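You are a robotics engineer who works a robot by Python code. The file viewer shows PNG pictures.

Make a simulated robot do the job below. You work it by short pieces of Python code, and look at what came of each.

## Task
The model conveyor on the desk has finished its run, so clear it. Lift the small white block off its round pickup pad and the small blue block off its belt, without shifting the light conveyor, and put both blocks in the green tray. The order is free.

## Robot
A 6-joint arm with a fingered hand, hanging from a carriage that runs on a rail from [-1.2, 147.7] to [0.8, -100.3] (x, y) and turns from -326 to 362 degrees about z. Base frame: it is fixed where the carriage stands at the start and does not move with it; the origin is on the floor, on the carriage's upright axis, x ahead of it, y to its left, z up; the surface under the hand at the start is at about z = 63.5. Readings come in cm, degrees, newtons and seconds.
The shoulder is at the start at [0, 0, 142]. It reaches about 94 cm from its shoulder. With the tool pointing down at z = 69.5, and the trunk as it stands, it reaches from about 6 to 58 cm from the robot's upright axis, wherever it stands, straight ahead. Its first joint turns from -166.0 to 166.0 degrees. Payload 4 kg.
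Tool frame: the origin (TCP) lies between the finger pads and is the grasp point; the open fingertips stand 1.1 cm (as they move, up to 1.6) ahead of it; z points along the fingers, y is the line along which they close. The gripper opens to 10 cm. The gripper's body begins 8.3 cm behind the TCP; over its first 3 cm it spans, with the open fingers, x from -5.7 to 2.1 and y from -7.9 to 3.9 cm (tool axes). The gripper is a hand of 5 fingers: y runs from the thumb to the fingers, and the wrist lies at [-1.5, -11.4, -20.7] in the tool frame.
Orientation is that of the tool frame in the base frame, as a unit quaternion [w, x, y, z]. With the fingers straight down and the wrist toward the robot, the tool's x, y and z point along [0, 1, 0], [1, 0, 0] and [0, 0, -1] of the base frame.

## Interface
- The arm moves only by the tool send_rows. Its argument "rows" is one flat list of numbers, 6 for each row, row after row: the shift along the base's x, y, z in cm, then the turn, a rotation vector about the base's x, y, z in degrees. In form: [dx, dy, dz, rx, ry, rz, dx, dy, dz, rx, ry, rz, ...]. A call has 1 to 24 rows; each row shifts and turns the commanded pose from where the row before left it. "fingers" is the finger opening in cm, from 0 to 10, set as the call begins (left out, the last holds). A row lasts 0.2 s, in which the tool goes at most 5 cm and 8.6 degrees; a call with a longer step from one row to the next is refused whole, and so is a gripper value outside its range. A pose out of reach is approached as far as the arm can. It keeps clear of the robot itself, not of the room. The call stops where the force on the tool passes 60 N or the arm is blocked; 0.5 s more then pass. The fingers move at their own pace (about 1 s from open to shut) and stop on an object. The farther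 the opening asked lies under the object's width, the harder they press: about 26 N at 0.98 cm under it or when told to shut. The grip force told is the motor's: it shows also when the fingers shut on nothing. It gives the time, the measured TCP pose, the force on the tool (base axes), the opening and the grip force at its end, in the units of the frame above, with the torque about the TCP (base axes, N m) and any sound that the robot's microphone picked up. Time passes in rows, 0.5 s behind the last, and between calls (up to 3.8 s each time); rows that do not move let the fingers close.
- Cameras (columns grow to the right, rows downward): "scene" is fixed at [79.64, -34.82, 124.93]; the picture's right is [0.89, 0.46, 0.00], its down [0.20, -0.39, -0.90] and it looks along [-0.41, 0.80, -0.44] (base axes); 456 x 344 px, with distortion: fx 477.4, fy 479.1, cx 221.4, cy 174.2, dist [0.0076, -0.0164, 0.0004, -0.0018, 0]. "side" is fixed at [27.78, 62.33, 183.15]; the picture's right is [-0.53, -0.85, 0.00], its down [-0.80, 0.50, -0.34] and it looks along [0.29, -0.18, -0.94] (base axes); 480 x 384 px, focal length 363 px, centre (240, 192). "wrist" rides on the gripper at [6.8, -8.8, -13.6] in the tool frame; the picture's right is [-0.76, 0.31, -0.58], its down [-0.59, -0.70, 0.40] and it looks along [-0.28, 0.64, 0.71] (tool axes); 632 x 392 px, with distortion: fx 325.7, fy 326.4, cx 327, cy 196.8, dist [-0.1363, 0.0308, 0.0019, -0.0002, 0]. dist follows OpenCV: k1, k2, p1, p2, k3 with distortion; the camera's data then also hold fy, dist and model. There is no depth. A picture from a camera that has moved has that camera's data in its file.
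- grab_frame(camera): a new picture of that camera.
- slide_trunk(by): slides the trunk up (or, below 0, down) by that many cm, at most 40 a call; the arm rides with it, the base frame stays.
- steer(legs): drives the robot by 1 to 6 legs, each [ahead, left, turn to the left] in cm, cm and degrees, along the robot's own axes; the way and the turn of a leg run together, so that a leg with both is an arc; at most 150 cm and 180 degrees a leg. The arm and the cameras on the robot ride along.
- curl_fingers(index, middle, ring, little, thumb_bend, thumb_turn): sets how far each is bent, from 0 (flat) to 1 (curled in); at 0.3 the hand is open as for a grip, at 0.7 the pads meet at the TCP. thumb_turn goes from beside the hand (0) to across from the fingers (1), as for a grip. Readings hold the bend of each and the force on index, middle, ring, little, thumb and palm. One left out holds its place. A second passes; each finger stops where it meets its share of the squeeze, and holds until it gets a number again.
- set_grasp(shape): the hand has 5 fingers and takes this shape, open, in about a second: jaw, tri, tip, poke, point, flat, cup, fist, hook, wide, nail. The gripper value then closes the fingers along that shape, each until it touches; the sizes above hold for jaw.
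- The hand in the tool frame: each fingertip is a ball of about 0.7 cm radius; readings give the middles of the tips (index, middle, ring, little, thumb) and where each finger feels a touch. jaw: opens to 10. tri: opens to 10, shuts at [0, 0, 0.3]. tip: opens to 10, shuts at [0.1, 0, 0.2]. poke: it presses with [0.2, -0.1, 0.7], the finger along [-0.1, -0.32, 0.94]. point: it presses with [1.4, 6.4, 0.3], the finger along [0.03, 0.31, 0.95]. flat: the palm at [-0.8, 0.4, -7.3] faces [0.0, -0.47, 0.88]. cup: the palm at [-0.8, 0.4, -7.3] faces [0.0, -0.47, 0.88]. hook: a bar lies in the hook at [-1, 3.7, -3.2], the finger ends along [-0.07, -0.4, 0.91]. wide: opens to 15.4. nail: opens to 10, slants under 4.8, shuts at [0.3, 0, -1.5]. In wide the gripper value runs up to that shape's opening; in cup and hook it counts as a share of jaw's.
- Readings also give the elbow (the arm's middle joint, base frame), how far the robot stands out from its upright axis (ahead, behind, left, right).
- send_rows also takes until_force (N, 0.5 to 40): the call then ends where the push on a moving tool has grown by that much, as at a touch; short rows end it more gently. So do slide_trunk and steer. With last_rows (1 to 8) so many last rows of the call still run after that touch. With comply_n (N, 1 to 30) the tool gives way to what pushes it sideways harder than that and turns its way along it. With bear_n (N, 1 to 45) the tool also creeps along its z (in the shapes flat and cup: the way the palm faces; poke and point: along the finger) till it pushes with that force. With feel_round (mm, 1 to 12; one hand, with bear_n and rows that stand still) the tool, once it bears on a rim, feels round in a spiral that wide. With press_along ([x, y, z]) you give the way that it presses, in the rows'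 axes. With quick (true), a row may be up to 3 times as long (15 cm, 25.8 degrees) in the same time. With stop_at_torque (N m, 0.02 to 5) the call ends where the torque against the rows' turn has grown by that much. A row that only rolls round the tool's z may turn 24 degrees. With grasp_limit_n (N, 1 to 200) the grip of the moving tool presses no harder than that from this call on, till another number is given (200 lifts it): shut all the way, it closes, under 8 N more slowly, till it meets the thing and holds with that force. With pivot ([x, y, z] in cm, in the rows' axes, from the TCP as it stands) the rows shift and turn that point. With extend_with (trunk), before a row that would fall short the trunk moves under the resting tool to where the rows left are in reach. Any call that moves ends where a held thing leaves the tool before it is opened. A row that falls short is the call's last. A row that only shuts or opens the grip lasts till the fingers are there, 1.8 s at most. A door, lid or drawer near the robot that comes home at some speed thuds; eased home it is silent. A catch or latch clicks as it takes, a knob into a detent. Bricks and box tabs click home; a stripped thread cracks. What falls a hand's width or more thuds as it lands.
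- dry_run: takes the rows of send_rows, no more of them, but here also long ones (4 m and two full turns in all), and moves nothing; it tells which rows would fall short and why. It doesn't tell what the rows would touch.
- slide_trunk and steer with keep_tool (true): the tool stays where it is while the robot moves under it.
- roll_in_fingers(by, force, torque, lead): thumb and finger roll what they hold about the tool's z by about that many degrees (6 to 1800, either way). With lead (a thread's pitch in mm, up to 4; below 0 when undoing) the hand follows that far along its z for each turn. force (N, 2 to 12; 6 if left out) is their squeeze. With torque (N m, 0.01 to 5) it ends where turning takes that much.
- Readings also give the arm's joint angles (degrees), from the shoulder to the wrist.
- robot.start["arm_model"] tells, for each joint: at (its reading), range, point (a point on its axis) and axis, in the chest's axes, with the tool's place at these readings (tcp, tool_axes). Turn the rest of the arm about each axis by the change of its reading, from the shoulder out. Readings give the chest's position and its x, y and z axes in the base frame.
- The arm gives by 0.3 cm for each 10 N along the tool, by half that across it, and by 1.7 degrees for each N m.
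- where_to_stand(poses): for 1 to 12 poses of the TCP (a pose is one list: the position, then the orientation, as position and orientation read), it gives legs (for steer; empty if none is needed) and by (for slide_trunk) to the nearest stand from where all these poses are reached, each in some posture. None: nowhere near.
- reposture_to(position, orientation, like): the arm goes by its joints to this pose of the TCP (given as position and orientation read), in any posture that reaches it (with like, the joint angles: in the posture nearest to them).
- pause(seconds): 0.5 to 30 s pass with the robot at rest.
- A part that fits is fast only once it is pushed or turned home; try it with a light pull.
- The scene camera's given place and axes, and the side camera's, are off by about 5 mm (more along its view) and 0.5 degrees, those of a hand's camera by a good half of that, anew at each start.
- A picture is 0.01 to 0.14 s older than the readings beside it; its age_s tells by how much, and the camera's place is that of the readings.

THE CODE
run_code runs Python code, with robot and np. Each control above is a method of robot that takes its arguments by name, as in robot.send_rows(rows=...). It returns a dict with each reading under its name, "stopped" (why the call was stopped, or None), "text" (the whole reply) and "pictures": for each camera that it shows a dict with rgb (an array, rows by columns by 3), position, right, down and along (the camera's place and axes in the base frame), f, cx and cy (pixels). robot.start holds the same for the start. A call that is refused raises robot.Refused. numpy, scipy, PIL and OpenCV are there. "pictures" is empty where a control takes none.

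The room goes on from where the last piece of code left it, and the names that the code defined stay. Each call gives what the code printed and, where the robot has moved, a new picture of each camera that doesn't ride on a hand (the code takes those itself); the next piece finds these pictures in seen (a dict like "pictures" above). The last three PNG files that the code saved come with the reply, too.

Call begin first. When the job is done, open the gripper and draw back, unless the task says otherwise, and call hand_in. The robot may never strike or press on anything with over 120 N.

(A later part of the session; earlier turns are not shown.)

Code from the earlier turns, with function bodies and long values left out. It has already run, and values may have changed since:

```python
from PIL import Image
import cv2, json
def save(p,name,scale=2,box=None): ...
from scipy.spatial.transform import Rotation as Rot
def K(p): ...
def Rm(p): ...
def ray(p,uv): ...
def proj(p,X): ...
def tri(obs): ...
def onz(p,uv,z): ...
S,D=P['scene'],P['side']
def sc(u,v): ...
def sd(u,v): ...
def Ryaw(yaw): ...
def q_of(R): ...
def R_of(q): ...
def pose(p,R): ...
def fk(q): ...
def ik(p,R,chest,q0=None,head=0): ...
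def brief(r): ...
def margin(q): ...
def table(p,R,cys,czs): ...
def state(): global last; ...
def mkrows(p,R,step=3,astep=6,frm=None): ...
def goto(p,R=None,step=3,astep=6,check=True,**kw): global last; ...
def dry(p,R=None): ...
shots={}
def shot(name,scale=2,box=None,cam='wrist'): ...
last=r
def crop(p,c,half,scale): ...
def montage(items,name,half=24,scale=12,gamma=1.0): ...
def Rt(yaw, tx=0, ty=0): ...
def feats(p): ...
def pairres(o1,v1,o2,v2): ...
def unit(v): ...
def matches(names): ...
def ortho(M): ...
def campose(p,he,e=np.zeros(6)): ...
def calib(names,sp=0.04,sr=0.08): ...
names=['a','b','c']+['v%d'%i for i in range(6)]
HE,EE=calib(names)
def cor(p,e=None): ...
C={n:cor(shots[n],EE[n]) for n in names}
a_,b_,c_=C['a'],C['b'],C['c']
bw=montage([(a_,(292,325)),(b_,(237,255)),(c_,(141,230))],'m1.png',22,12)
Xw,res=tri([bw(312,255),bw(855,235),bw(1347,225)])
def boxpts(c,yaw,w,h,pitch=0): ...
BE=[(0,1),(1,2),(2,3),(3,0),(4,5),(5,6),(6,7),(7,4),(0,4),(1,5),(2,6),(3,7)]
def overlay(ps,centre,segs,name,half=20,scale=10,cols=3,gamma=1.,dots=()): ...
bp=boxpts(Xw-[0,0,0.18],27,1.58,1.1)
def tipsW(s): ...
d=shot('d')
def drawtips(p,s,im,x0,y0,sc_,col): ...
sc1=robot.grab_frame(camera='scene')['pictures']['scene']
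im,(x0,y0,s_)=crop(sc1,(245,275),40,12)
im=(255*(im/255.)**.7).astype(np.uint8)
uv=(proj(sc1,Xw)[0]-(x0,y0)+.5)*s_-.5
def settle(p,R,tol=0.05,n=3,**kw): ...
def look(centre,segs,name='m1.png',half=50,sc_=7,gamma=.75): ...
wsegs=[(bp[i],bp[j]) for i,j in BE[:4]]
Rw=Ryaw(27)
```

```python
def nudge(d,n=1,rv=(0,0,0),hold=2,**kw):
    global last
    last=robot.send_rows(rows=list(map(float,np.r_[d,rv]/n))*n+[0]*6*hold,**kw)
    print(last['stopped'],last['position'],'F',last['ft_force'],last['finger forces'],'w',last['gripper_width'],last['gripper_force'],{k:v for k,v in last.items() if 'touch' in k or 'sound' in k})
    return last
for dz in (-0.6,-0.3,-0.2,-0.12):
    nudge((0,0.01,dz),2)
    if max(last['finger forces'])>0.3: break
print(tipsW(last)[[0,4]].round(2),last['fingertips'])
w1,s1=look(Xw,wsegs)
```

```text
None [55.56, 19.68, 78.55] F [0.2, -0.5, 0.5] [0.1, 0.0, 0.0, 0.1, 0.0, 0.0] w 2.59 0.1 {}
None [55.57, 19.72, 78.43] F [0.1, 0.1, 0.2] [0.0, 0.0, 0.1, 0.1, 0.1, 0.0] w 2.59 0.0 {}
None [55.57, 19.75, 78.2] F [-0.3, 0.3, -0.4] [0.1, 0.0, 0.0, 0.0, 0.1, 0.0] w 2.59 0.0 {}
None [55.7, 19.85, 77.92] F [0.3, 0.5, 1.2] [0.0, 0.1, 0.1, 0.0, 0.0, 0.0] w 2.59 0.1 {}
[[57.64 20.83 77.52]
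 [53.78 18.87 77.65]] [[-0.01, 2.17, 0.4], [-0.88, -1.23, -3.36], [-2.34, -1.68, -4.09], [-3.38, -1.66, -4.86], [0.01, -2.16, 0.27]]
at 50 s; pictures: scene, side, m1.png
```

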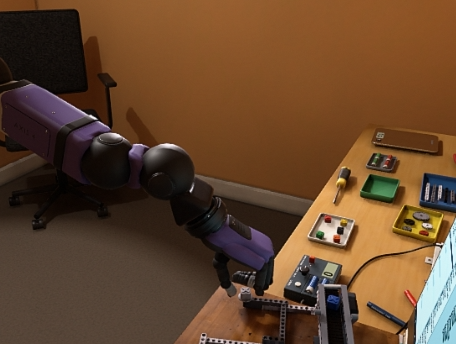

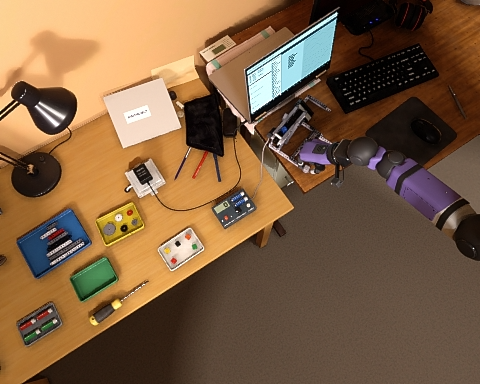

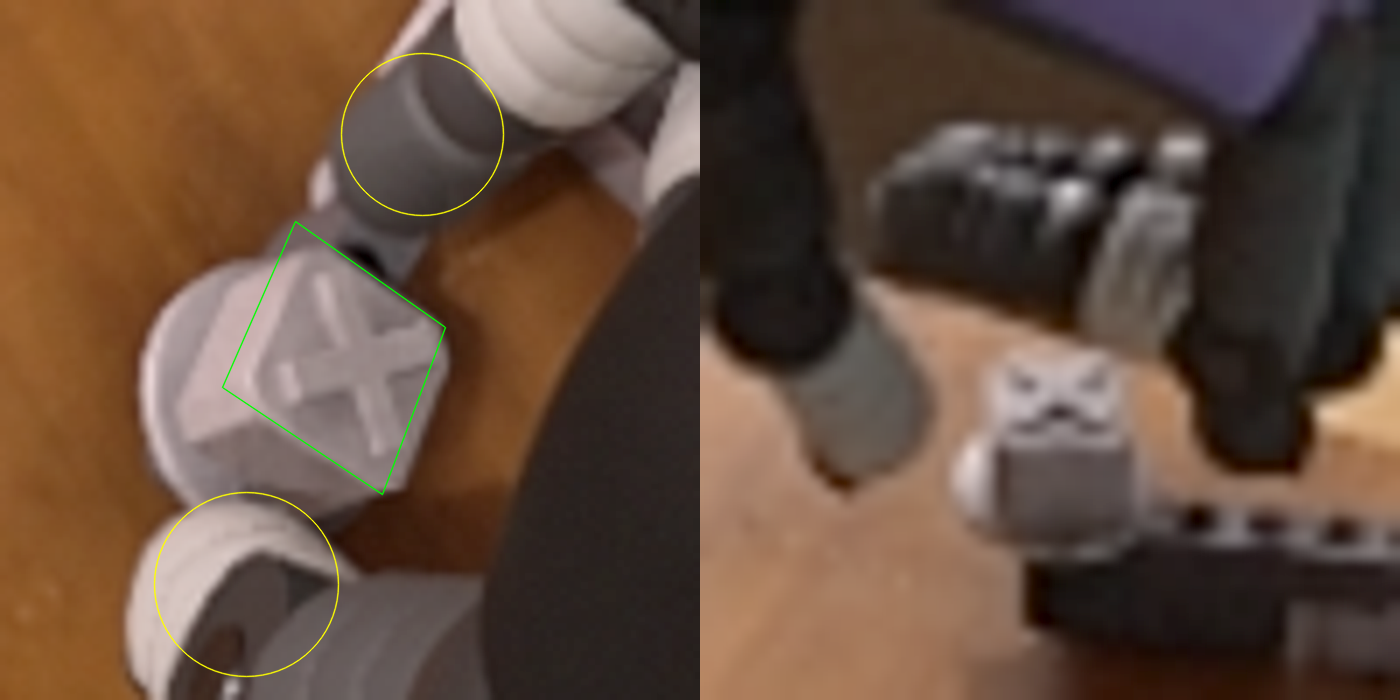

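```python
nudge((0,0,-0.16),1)
nudge((0,0,0),1,hold=3,fingers=2.0)
print(tipsW(last)[[0,4]].round(2))
w1,s1=look(Xw,wsegs,'m2.png')
nudge((0,0,0),1,hold=8,fingers=0,grasp_limit_n=4)
print(last['text'])
w1,s1=look(Xw,wsegs)
```

```text
None [55.63, 19.78, 77.7] F [1.1, 0.3, 0.4] [0.0, 0.0, 0.0, 0.0, 0.1, 0.1] w 2.59 0.0 {}
None [55.79, 19.75, 77.75] F [-0.5, -0.4, 0.6] [3.3, 0.0, 0.0, 0.0, 3.5, 0.0] w 1.12 1.4 {'touch': [[0.09, 0.7, 0.31], None, None, None, [-0.04, -0.87, 0.31]]}
[[56.77 20.38 77.38]
 [54.45 19.01 77.5 ]]
None [55.78, 19.74, 77.72] F [0.0, 0.5, 0.7] [4.0, 0.0, 0.0, 0.0, 4.2, 0.1] w 1.22 3.8 {'touch': [[0.12, 0.65, 0.27], None, None, None, [0.08, -0.88, 0.26]]}
time_s: 54.4
position: [55.78, 19.74, 77.72]
orientation: [0.002, 0.521, 0.854, -0.001]
ft_force: [0.0, 0.5, 0.7]
mean force: [0.15, -0.05, 0.44]
torque: [0.02, 0.04, 0.03]
gripper_width: 1.22
gripper_force: 3.8
shape: tip
bend: [0.66, 0.98, 0.99, 1.0, 0.64, 1.0]
finger forces: [4.0, 0.0, 0.0, 0.0, 4.2, 0.1]
fingertips: [[0.11, 1.16, 0.37], [-0.87, -1.58, -4.41], [-2.35, -1.92, -5.04], [-3.22, -1.75, -5.78], [0.1, -1.48, 0.17]]
touch: [[0.12, 0.65, 0.27], -, -, -, [0.08, -0.88, 0.26]]
joint angles: [0.0, 18.4, 0.0, 61.4, -22.2, -43.8, -6.8]
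elbow: [15.08, 10.55, 108.03]
joints allow a turn about the tool's z of: [80.0, -30.0]
trunk travel left (down, up): [-53.3, 6.7]
robot x, y, heading: [-0.06, 10.24, 0.1]
stands out: [60.8, 9.4, 13.2, 9.4]
chest position: [-0.02, 10.29, 141.9]
chest axes: [[1.0, 0.0001, 0.0], [-0.0001, 1.0, 0.0], [0.0, 0.0, 1.0]]
at 54 s; pictures: scene, side, m2.png, m1.png
```

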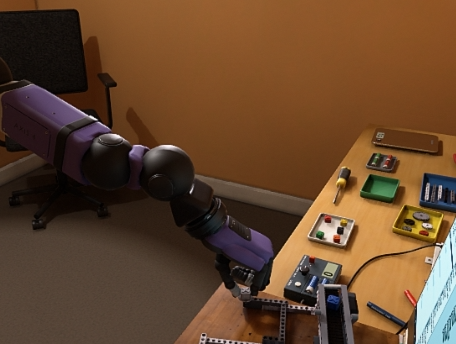

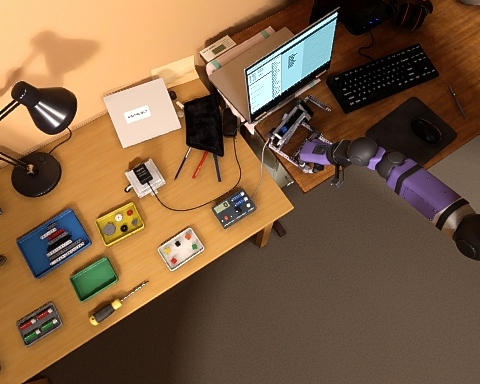

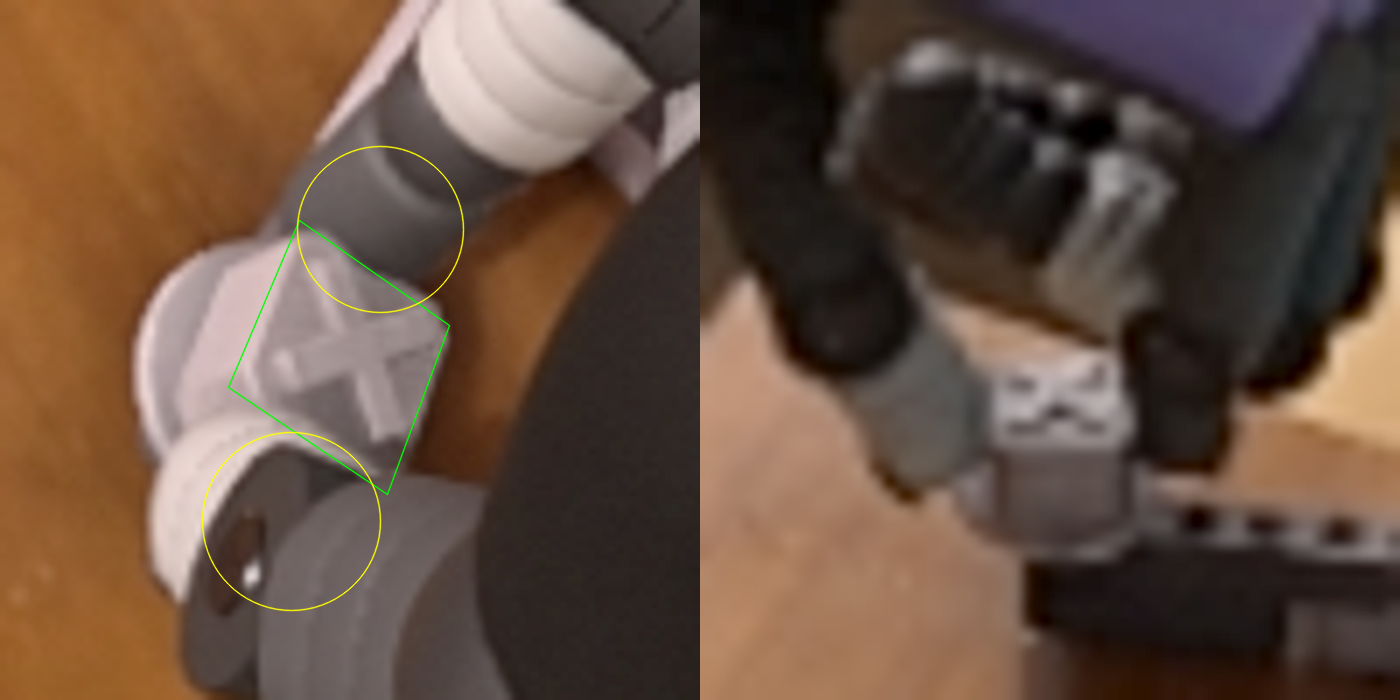

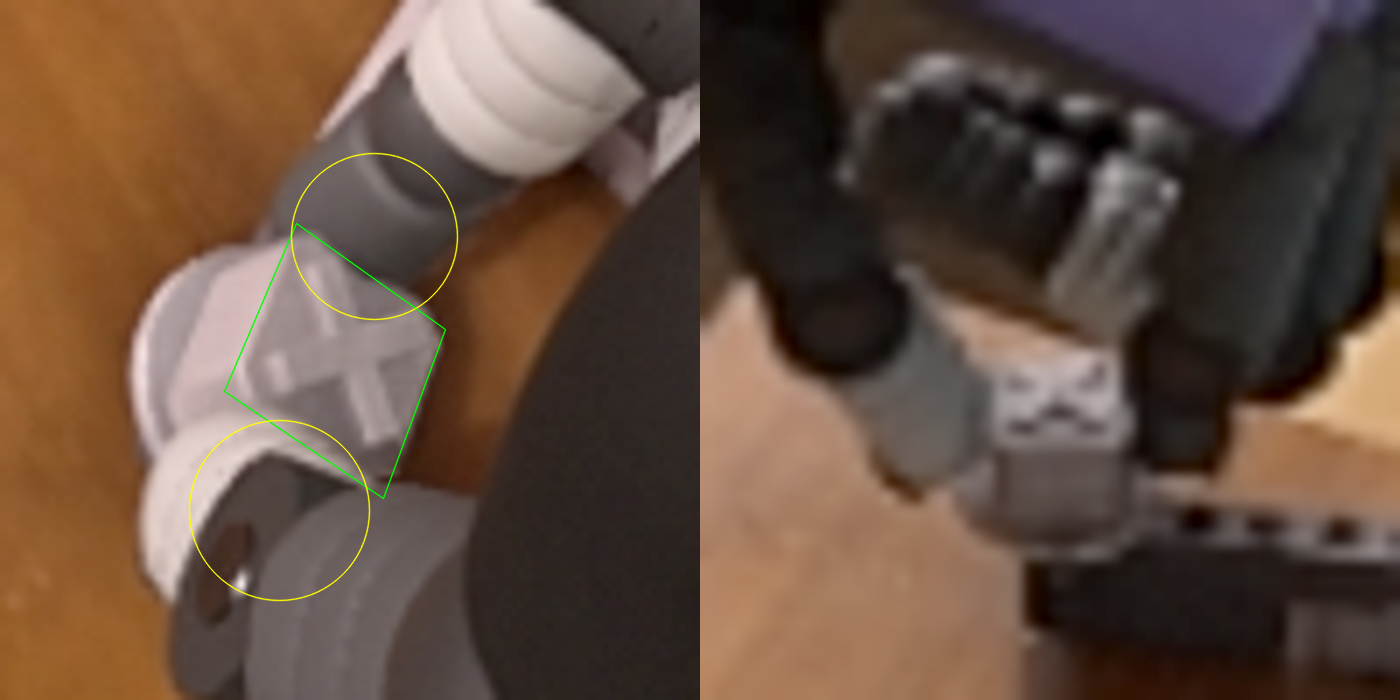

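```python
nudge((0,0,0.6),4)
w1,s1=look(Xw,wsegs,'m2.png')
if min(last['finger forces'][0],last['finger forces'][4])>2:
    nudge((0,0,3),6)
w1,s1=look(Xw+[0,0,1.5],wsegs,half=70,sc_=5)
```

```text
None [55.53, 19.75, 78.4] F [0.0, 0.9, -0.3] [4.0, 0.0, 0.1, 0.0, 4.1, 0.1] w 1.22 3.8 {'touch': [[0.07, 0.73, 0.33], None, None, None, [0.1, -0.91, 0.2]]}
None [55.63, 19.83, 81.44] F [0.4, -0.4, -0.1] [4.2, 0.0, 0.0, 0.0, 4.1, 0.0] w 1.2 3.4 {'touch': [[0.16, 0.65, 0.31], None, None, None, [0.06, -0.87, 0.17]]}
at 57 s; pictures: scene, side, m2.png, m1.png
```

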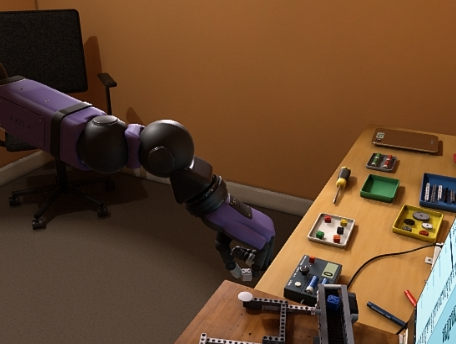

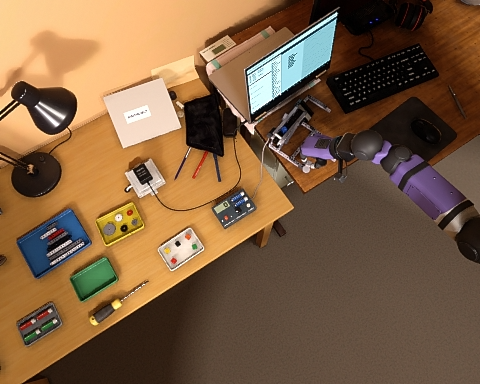

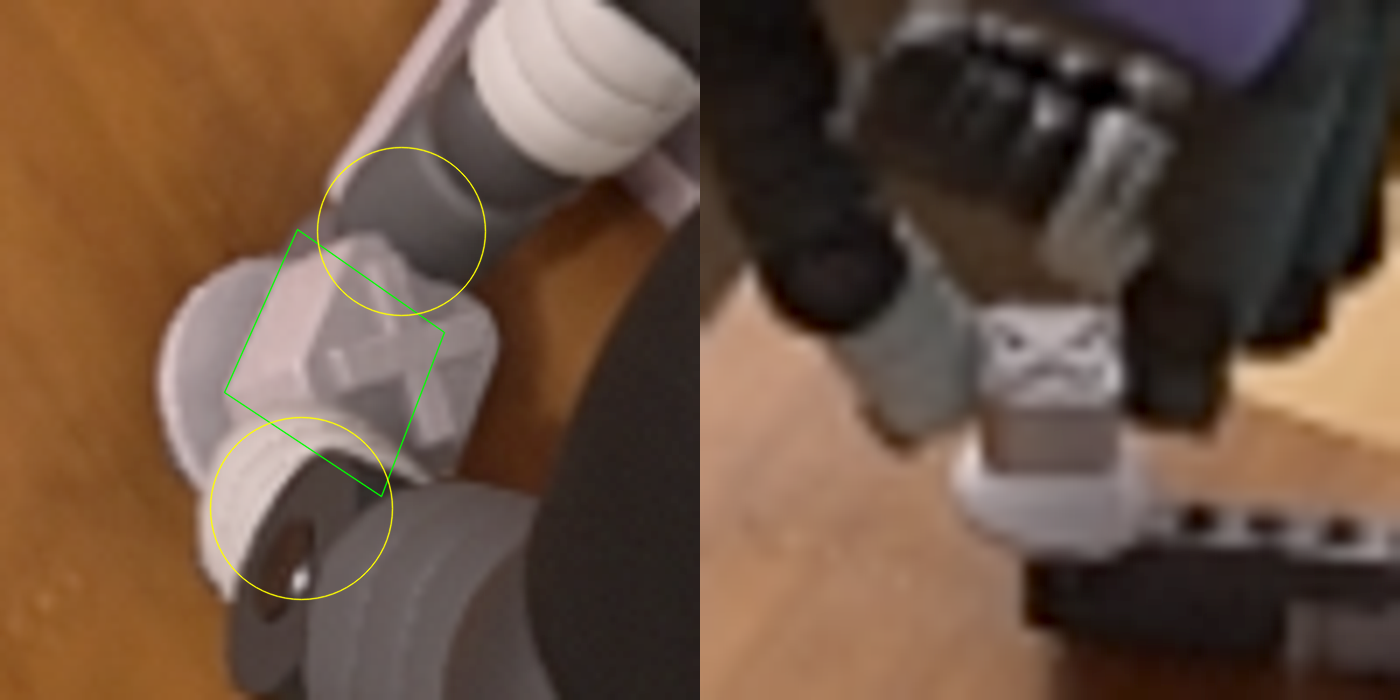

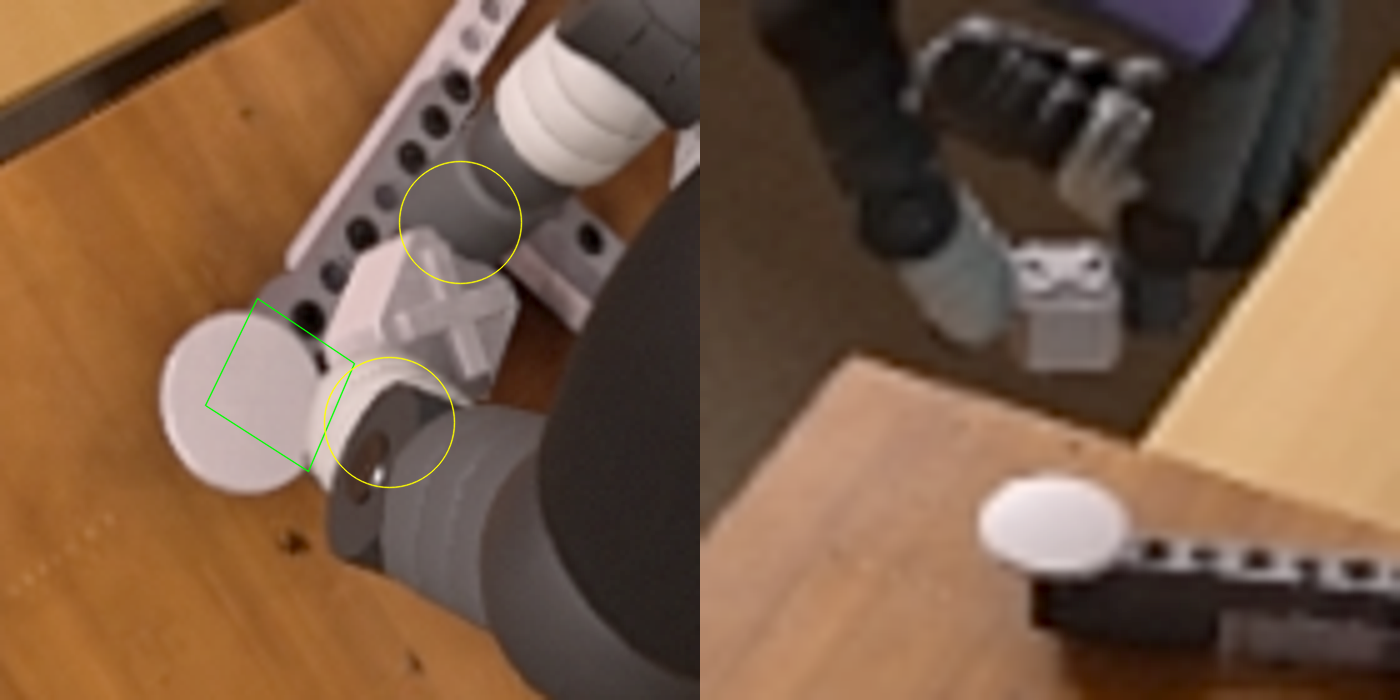

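```python
nudge((0,0,3),4)
for z in (80,90,100,110): print('lamp head',z,onz(D,(52,113),z),onz(D,(55,135),z))
print('lamp base',onz(D,(37,175),62))
for nm,a1,b1 in [('tray c1',(1107,522),(248,903)),('c2',(1198,535),(211,832)),('c3',(1178,590),(320,770)),('c4',(1082,570),(356,832))]:
    print(nm,tri([(S,np.array(a1)/3-1/3),(D,np.array(b1)/3-1/3)]))
cys=[60,70,80,90,100];czs=[135,128,121,114,107,100]
table((64,95,63),Ryaw(15),cys,czs)
table((64,95,72),Ryaw(15),cys,czs)
```

```text
None [55.6, 19.86, 84.43] F [0.0, -0.6, -0.2] [4.3, 0.1, 0.0, 0.0, 4.2, 0.0] w 1.2 4.1 {'touch': [[0.14, 0.65, 0.22], None, None, None, [0.11, -0.97, 0.18]]}
lamp head 80 [115.52  79.86  80.  ] [107.36  82.18  80.  ]
lamp head 90 [107.01  78.16  90.  ] [99.65 80.25 90.  ]
lamp head 100 [ 98.51  76.46 100.  ] [ 91.93  78.33 100.  ]
lamp head 110 [ 90.    74.76 110.  ] [ 84.22  76.4  110.  ]
lamp base [109.45  97.42  62.  ]
tray c1 (array([ 60.2 , 101.15,  62.36]), [0.21, 0.21])
c2 (array([ 68.96, 101.36,  62.81]), [0.27, 0.27])
c3 (array([68.97, 88.58, 62.81]), [0.09, 0.09])
c4 (array([60.53, 88.03, 63.13]), [0.24, 0.24])
pose (64, 95, 63)
          60     70     80     90    100
  135  (9.6)  (6.4)  (4.3)  (3.7)  (4.3)
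  128  (5.3)  (2.0)     17     28     10
  121  (1.6)     38     51     54     49
  114     34     56     55     55     50
  107     50     48     44     45     34
  100     46     38     35  (3.4)  (4.1)
pose (64, 95, 72)
          60     70     80     90    100
  135  (4.2)  (0.8)     33     38     31
  128  (0.7)     44     56     58     54
  121     40     56     52     52     46
  114     52     45     41     42     27
  107     44     36     33  (2.4)  (3.0)
  100     29     11  (0.6)     18     14
at 59 s; pictures: scene, side
```

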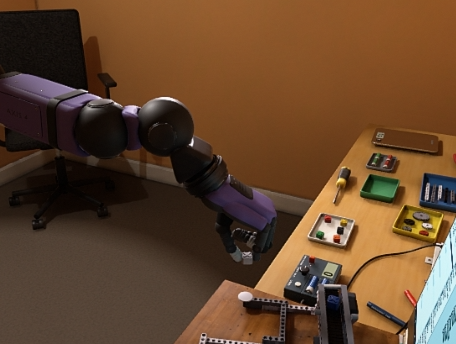

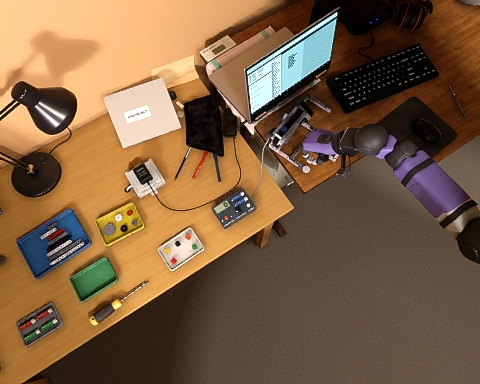

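```python
last=robot.steer(legs=[[0,70,0]]); brief(last)
last=robot.slide_trunk(by=-10); brief(last)
last=robot.slide_trunk(by=-11,keep_tool=True); brief(last)
state()
t1=cor(shot('t1'))
goto((62,91,72),Ryaw(10),step=1.5,astep=3); state(); brief(last)
t2=cor(shot('t2'))
```

```text
{'stopped': None, 'position': [55.17, 88.08, 84.47], 'orientation': [0.002, 0.522, 0.853, -0.001], 'ft_force': [-0.5, 0.2, 0.1], 'gripper_width': 1.2, 'gripper_force': 3.9, 'finger forces': [4.1, 0.1, 0.0, 0.1, 4.1, 0.0], 'joint angles': [1.1, 16.9, 0.0, 75.5, -29.5, -55.2, 1.5], 'chest position': [-0.65, 78.74, 141.98]} 
{'stopped': None, 'position': [55.1, 88.14, 74.53], 'orientation': [0.002, 0.522, 0.853, -0.001], 'ft_force': [1.2, 0.4, 0.1], 'gripper_width': 1.2, 'gripper_force': 3.6, 'finger forces': [4.2, 0.1, 0.0, 0.0, 4.3, 0.0], 'joint angles': [1.1, 16.9, 0.0, 75.4, -29.5, -55.1, 1.4], 'chest position': [-0.62, 78.84, 132.11]} 
{'stopped': None, 'position': [55.08, 88.16, 74.53], 'orientation': [0.003, 0.522, 0.853, -0.002], 'ft_force': [0.4, -0.1, -0.4], 'gripper_width': 1.2, 'gripper_force': 4.2, 'finger forces': [4.1, 0.0, 0.0, 0.1, 4.2, 0.0], 'joint angles': [4.6, 22.4, 0.0, 89.0, -59.5, -68.6, 31.1], 'chest position': [-0.71, 78.85, 121.07]} 
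{'stopped': None, 'position': [62.04, 91.0, 71.86], 'orientation': [-0.001, 0.642, 0.766, -0.003], 'ft_force': [0.2, -0.8, -0.3], 'gripper_width': 1.19, 'gripper_force': 3.7, 'finger forces': [4.2, 0.0, 0.0, 0.1, 4.1, 0.0], 'joint angles': [-9.5, 26.0, 0.0, 76.2, -0.6, -65.6, 0.0], 'chest position': [-0.71, 78.85, 121.08]}
at 69 s; pictures: scene, side, t1.png, t2.png
```

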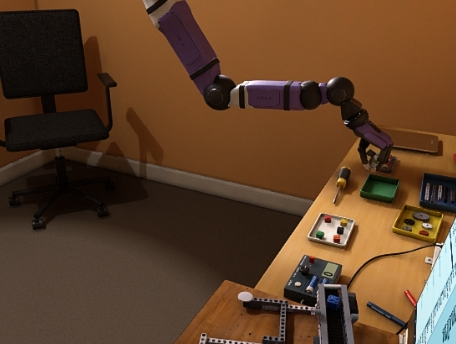

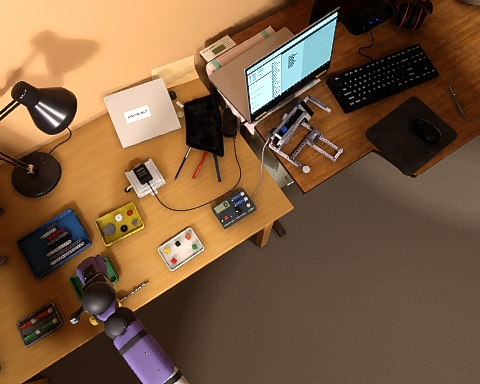

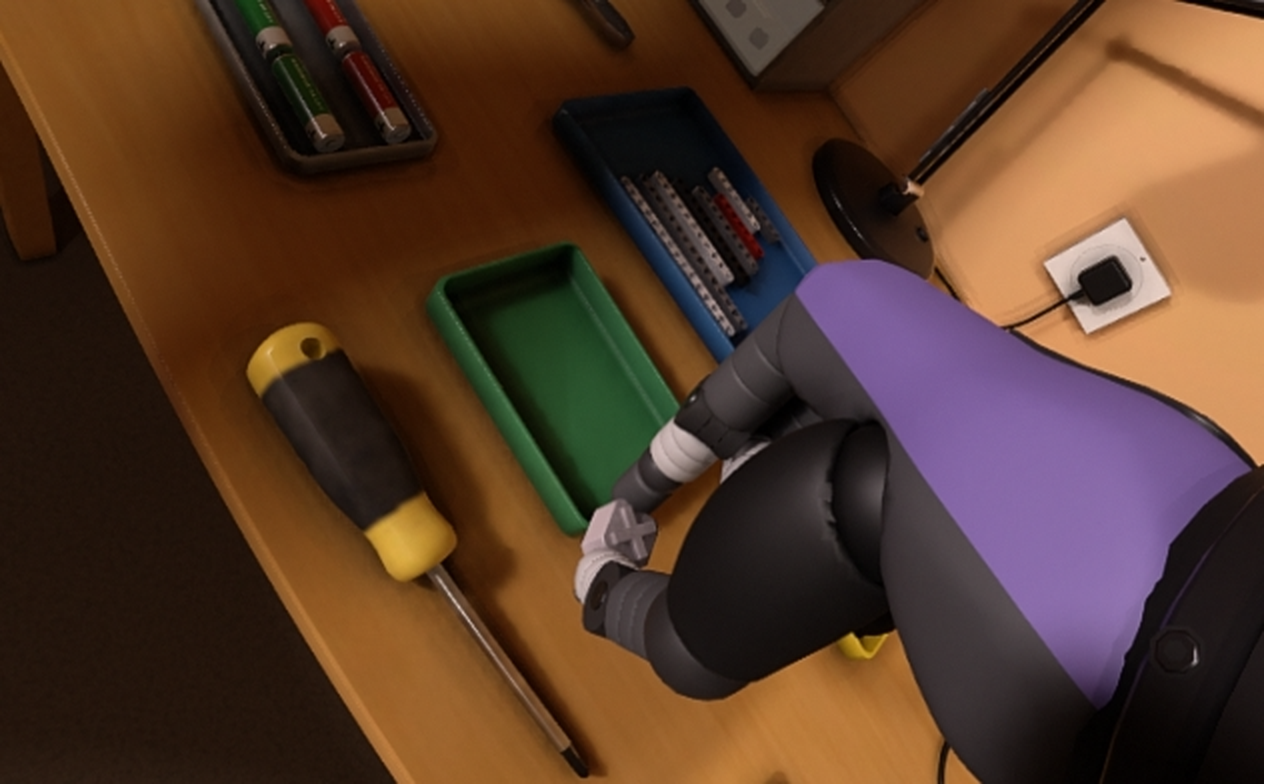

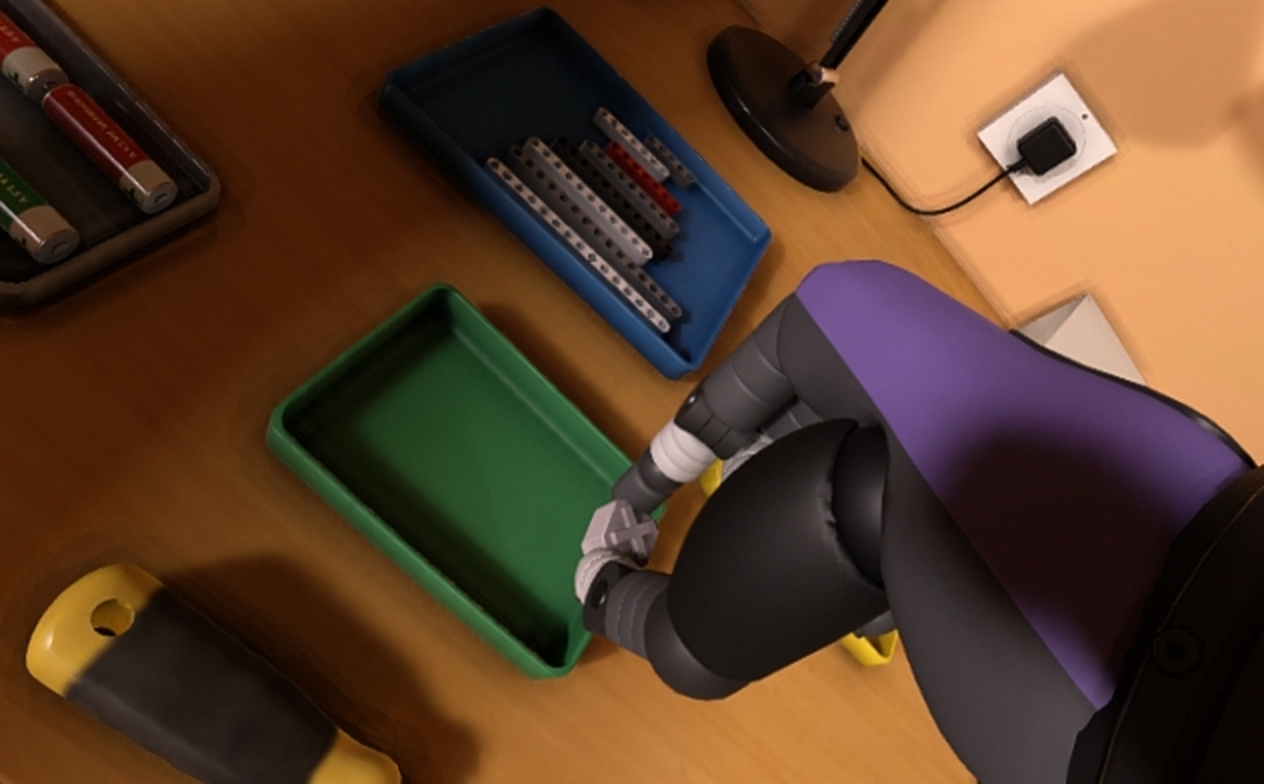

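```python
h=lambda u,v:((u+.5)/2-.5,(v+.5)/2-.5)
print('rim far-left',tri([(t1,h(437,290)),(t2,h(277,420))]))
print('rim far-right',tri([(t1,h(571,246)),(t2,h(443,288))]))
print('rim near-left',tri([(t1,h(578,527)),(t2,h(555,671))]))
print('floor corner',tri([(t1,h(568,282)),(t2,h(449,330))]))
print('screwdriver hole',tri([(t1,h(313,348)),(t2,h(112,617))]))
```

```text
rim far-left (array([ 60.19, 100.46,  64.72]), [0.04, 0.04])
rim far-right (array([ 68.03, 100.37,  65.51]), [0.08, 0.08])
rim near-left (array([60.08, 88.2 , 64.82]), [0.09, 0.09])
floor corner (array([68.09, 99.2 , 63.78]), [0.12, 0.12])
screwdriver hole (array([53.17, 98.94, 66.72]), [0.05, 0.05])
at 69 s; pictures: none, as the robot has not moved
```

```python
goto((63.6,96.3,68),Ryaw(5),step=1,astep=3); state(); brief(last)
t3=cor(shot('t3'))
print('rim far-left',proj(t3,(60.19,100.46,64.72))*2)
goto((63.6,96.3,66),Ryaw(5),step=0.5); state(); brief(last)
shot('s3',10,(345,140,415,210),'scene');
```

```text
{'stopped': None, 'position': [63.61, 96.42, 68.07], 'orientation': [0.0, 0.675, 0.738, 0.003], 'ft_force': [-0.6, -0.7, -0.4], 'gripper_width': 1.19, 'gripper_force': 3.6, 'finger forces': [4.2, 0.1, 0.1, 0.0, 4.1, 0.0], 'joint angles': [-17.6, 30.9, 0.0, 61.5, 12.7, -55.1, -0.3], 'chest position': [-0.71, 78.85, 121.08]} 
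rim far-left [[401.93390035 571.25322471]]
{'stopped': None, 'position': [63.61, 96.3, 66.01], 'orientation': [0.0, 0.677, 0.736, -0.001], 'ft_force': [0.2, -0.9, 0.0], 'gripper_width': 1.19, 'gripper_force': 4.3, 'finger forces': [4.1, 0.0, 0.1, 0.0, 4.1, 0.0], 'joint angles': [-17.6, 31.4, 0.0, 57.2, 12.5, -51.7, 0.4], 'chest position': [-0.71, 78.85, 121.08]}
at 73 s; pictures: scene, side, t3.png, s3.png
```

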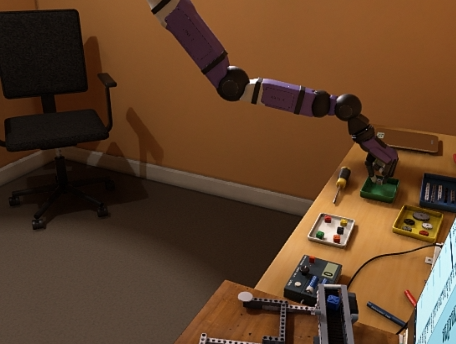

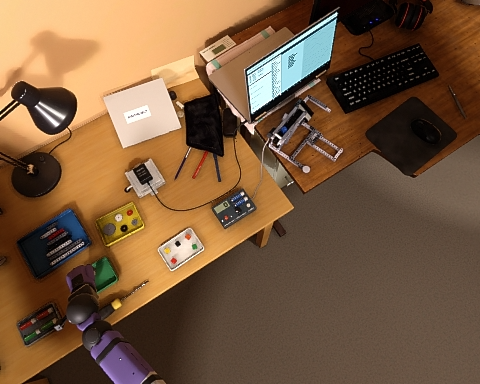

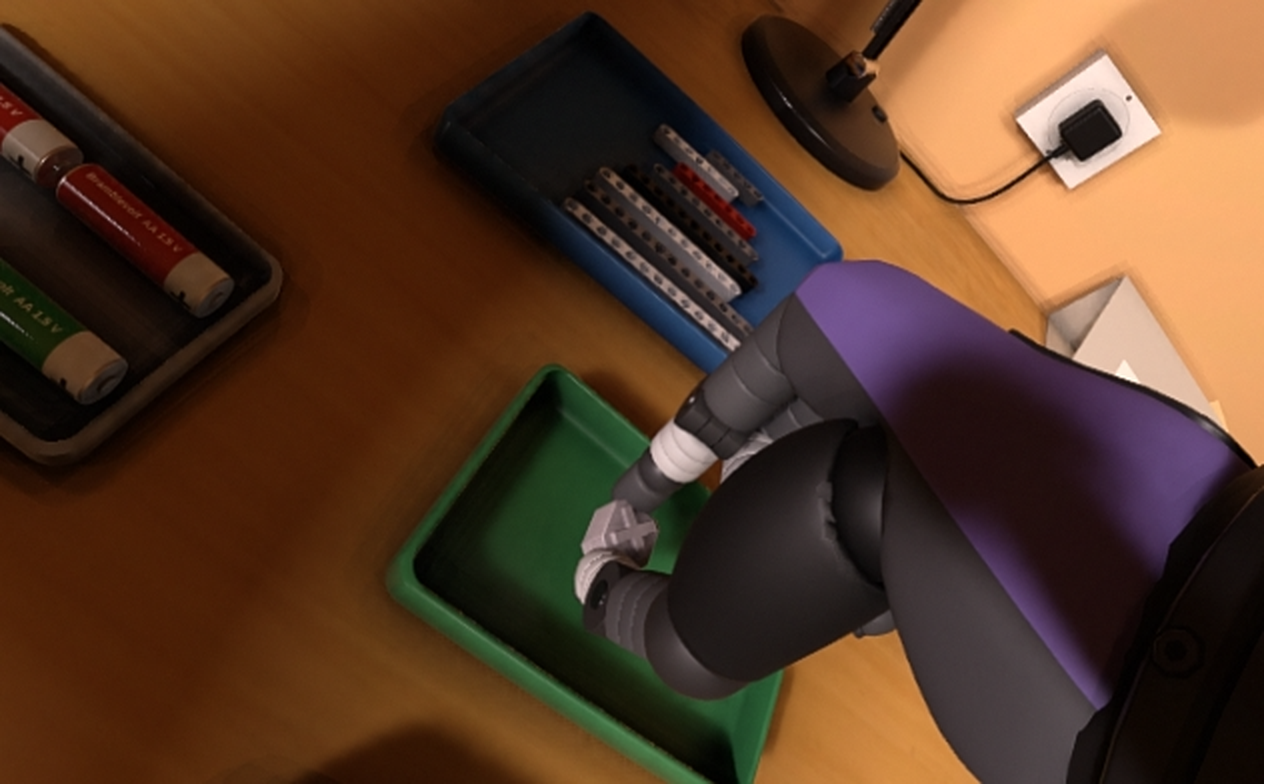

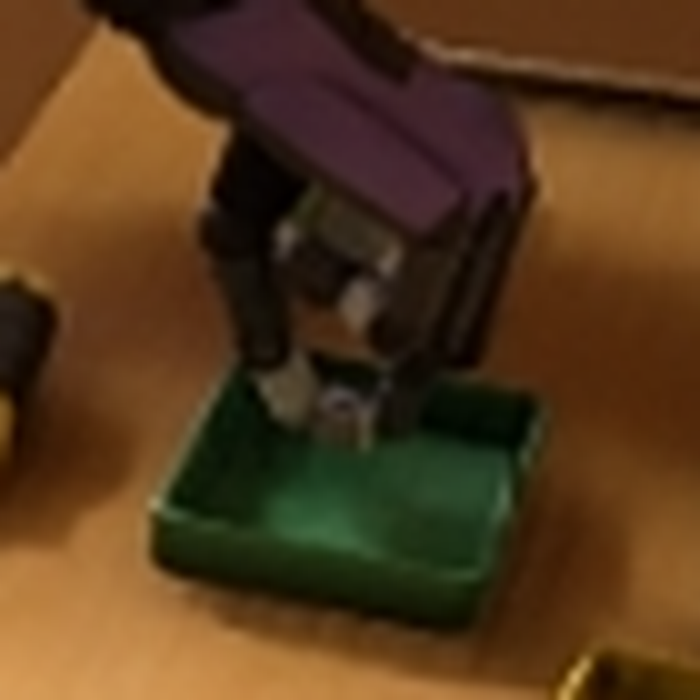

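```python
nudge((0.3,0,-0.4),2)
last=robot.send_rows(rows=[0,0,-0.08,0,0,0]*20,until_force=2); print(last['text'])
shot('t4'); shot('s3',10,(345,140,415,210),'scene');
```

```text
None [63.94, 96.09, 65.66] F [0.2, -0.1, 0.0] [4.0, 0.1, 0.0, 0.1, 4.1, 0.0] w 1.19 4.1 {'touch': [[0.11, 0.71, 0.28], None, None, None, [0.11, -0.91, 0.23]]}
time_s: 76.8
position: [63.81, 96.17, 65.12]
orientation: [0.0, 0.677, 0.736, -0.001]
ft_force: [-0.6, 0.6, 1.2]
torque: [-0.01, 0.0, -0.03]
gripper_width: 1.19
gripper_force: 4.1
shape: tip
bend: [0.66, 0.98, 0.99, 1.0, 0.64, 1.0]
finger forces: [4.3, 0.1, 0.0, 0.0, 5.3, 0.1]
fingertips: [[0.11, 1.16, 0.37], [-0.87, -1.58, -4.41], [-2.35, -1.92, -5.04], [-3.22, -1.75, -5.78], [0.02, -1.43, 0.21]]
touch: [[0.1, 0.75, 0.28], -, -, -, [0.03, -0.94, 0.39]]
joint angles: [-17.4, 32.3, 0.0, 53.9, 11.7, -49.5, 1.1]
elbow: [21.45, 85.5, 91.75]
joints allow a turn about the tool's z of: [30.0, -40.0]
trunk travel left (down, up): [-32.3, 27.7]
robot x, y, heading: [-0.45, 78.72, -0.3]
stands out: [68.8, 9.4, 25.0, 9.4]
chest position: [-0.71, 78.85, 121.08]
chest axes: [[1.0, -0.0014, 0.0], [0.0014, 1.0, 0.0], [0.0, 0.0, 1.0]]
stopped in row 10: the force on the tool changed by as much as was asked; the commanded pose now lies on the row's line, as far along as the tool got
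at 77 s; pictures: scene, side, t4.png, s3.png
```

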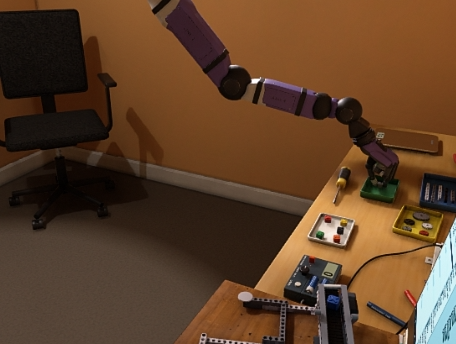

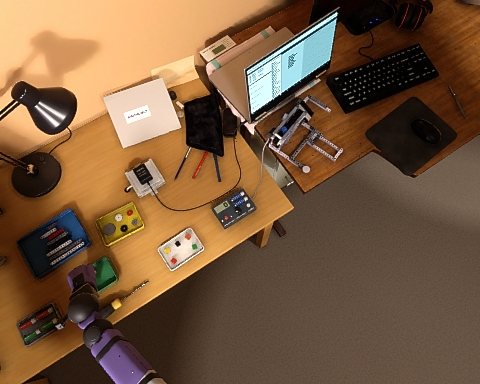

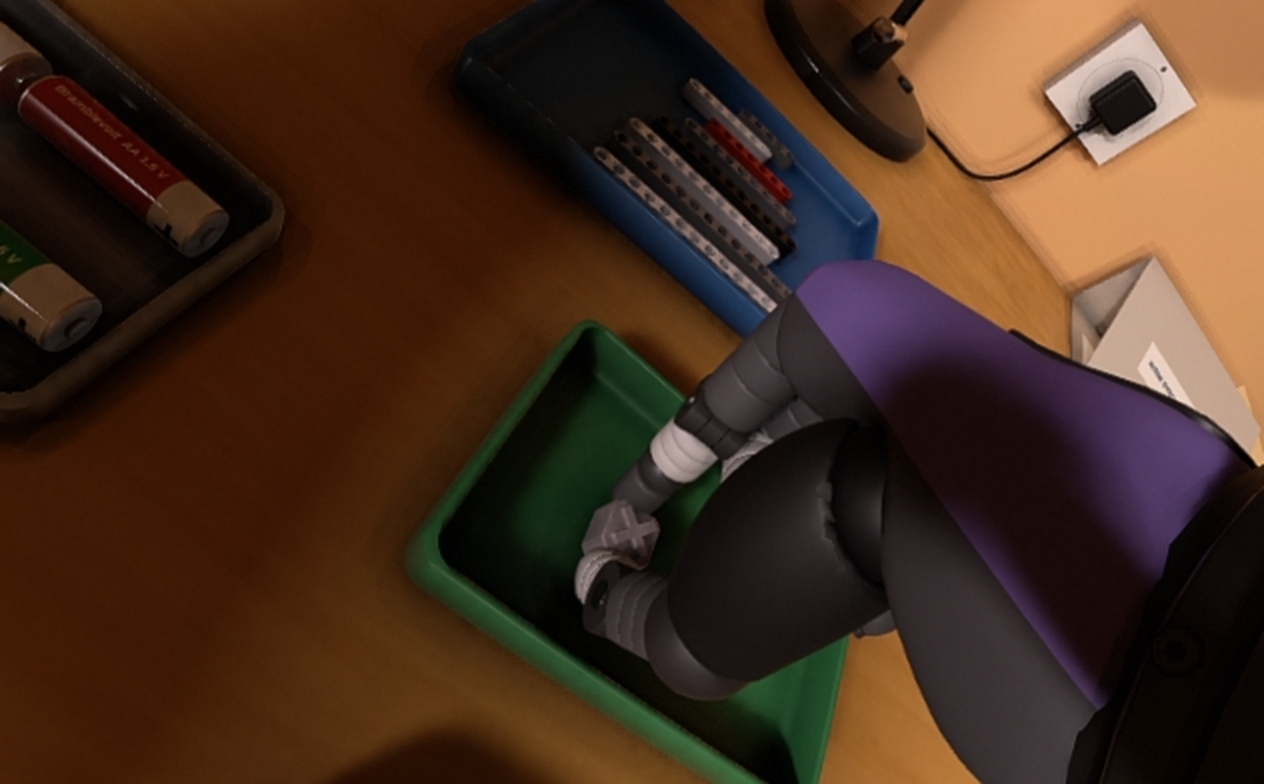

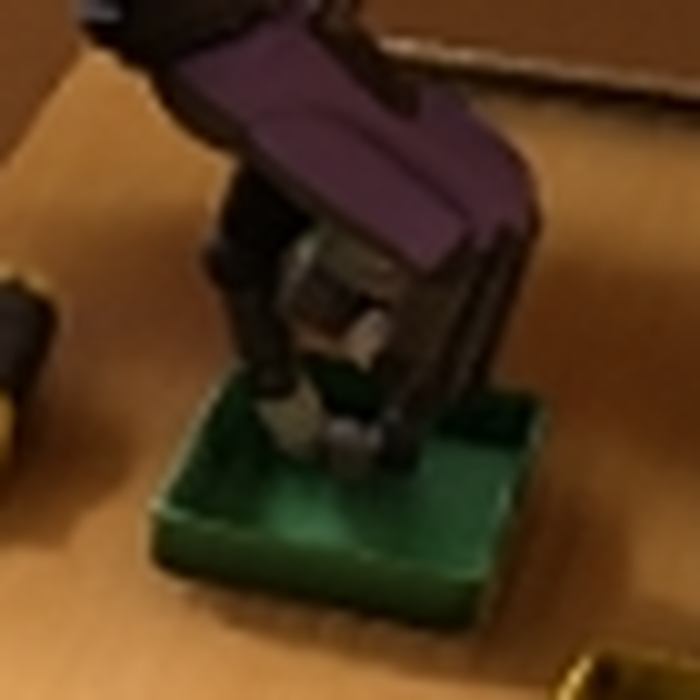

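```python
nudge((0,0,0.06),1,hold=1)
nudge((0,0,0),1,hold=4,fingers=2.5)
print(last['fingertips'])
nudge((0,0,2),5)
nudge((0,0,7),5)
t5=cor(shot('t5'))
```

```text
None [63.9, 96.14, 65.18] F [0.9, -0.3, -0.9] [4.3, 0.0, 0.1, 0.0, 4.3, 0.0] w 1.19 4.2 {'touch': [[0.05, 0.71, 0.28], None, None, None, [0.09, -0.89, 0.16]]}
None [63.91, 96.15, 65.19] F [-1.0, -0.4, 0.0] [0.0, 0.0, 0.1, 0.0, 0.1, 0.0] w 2.46 0.0 {}
[[0.02, 1.97, 0.37], [-0.9, -1.29, -3.26], [-2.29, -1.57, -4.07], [-3.21, -1.55, -4.91], [-0.07, -2.11, 0.35]]
None [64.14, 96.21, 67.19] F [0.1, -0.8, -0.4] [0.1, 0.1, 0.0, 0.1, 0.0, 0.0] w 2.46 0.1 {}
None [63.68, 96.16, 74.17] F [0.0, 0.6, -0.4] [0.0, 0.0, 0.0, 0.0, 0.1, 0.1] w 2.46 0.2 {}
at 83 s; pictures: scene, side, t5.png
```

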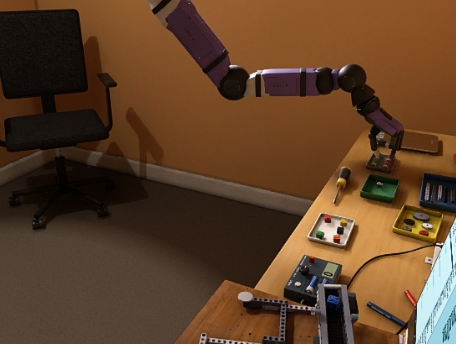

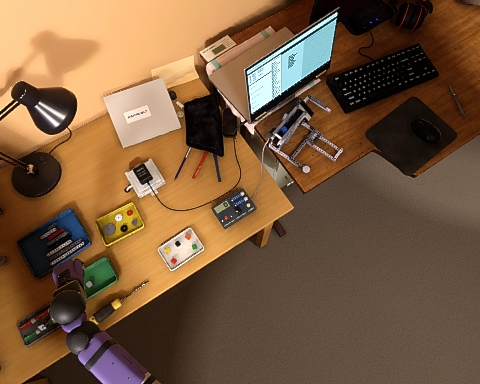

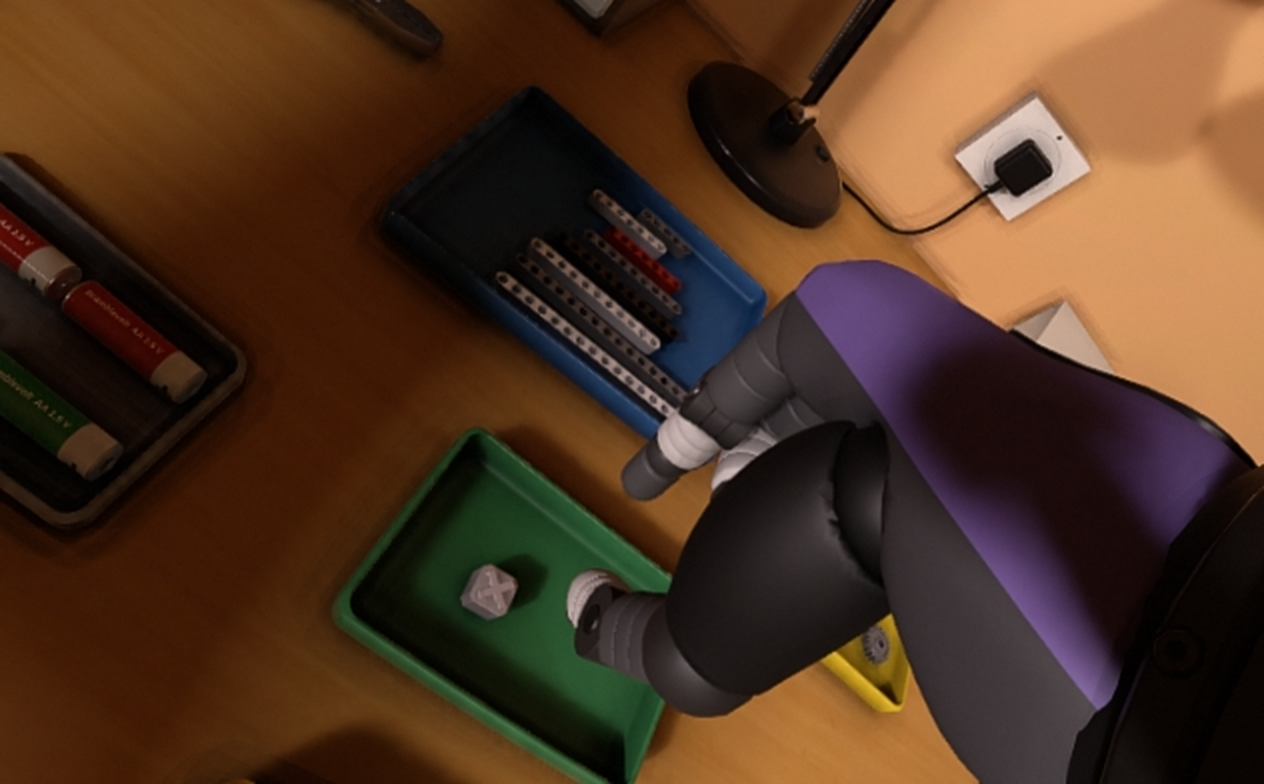

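```python
g=(69.3,19.3,82)
bb=montage([(C[n],proj(C[n],g)[0]) for n in ('c','v4','v5')],'m1.png',30,9,0.7)
bb2=montage([(C[n],proj(C[n],g)[0]) for n in ('v2','v3','v0')],'m2.png',30,9,0.7)
save(C['v4'],'m3.png',7,(175,20,375,140))
```

```text
at 83 s; pictures: m1.png, m2.png, m3.png
```

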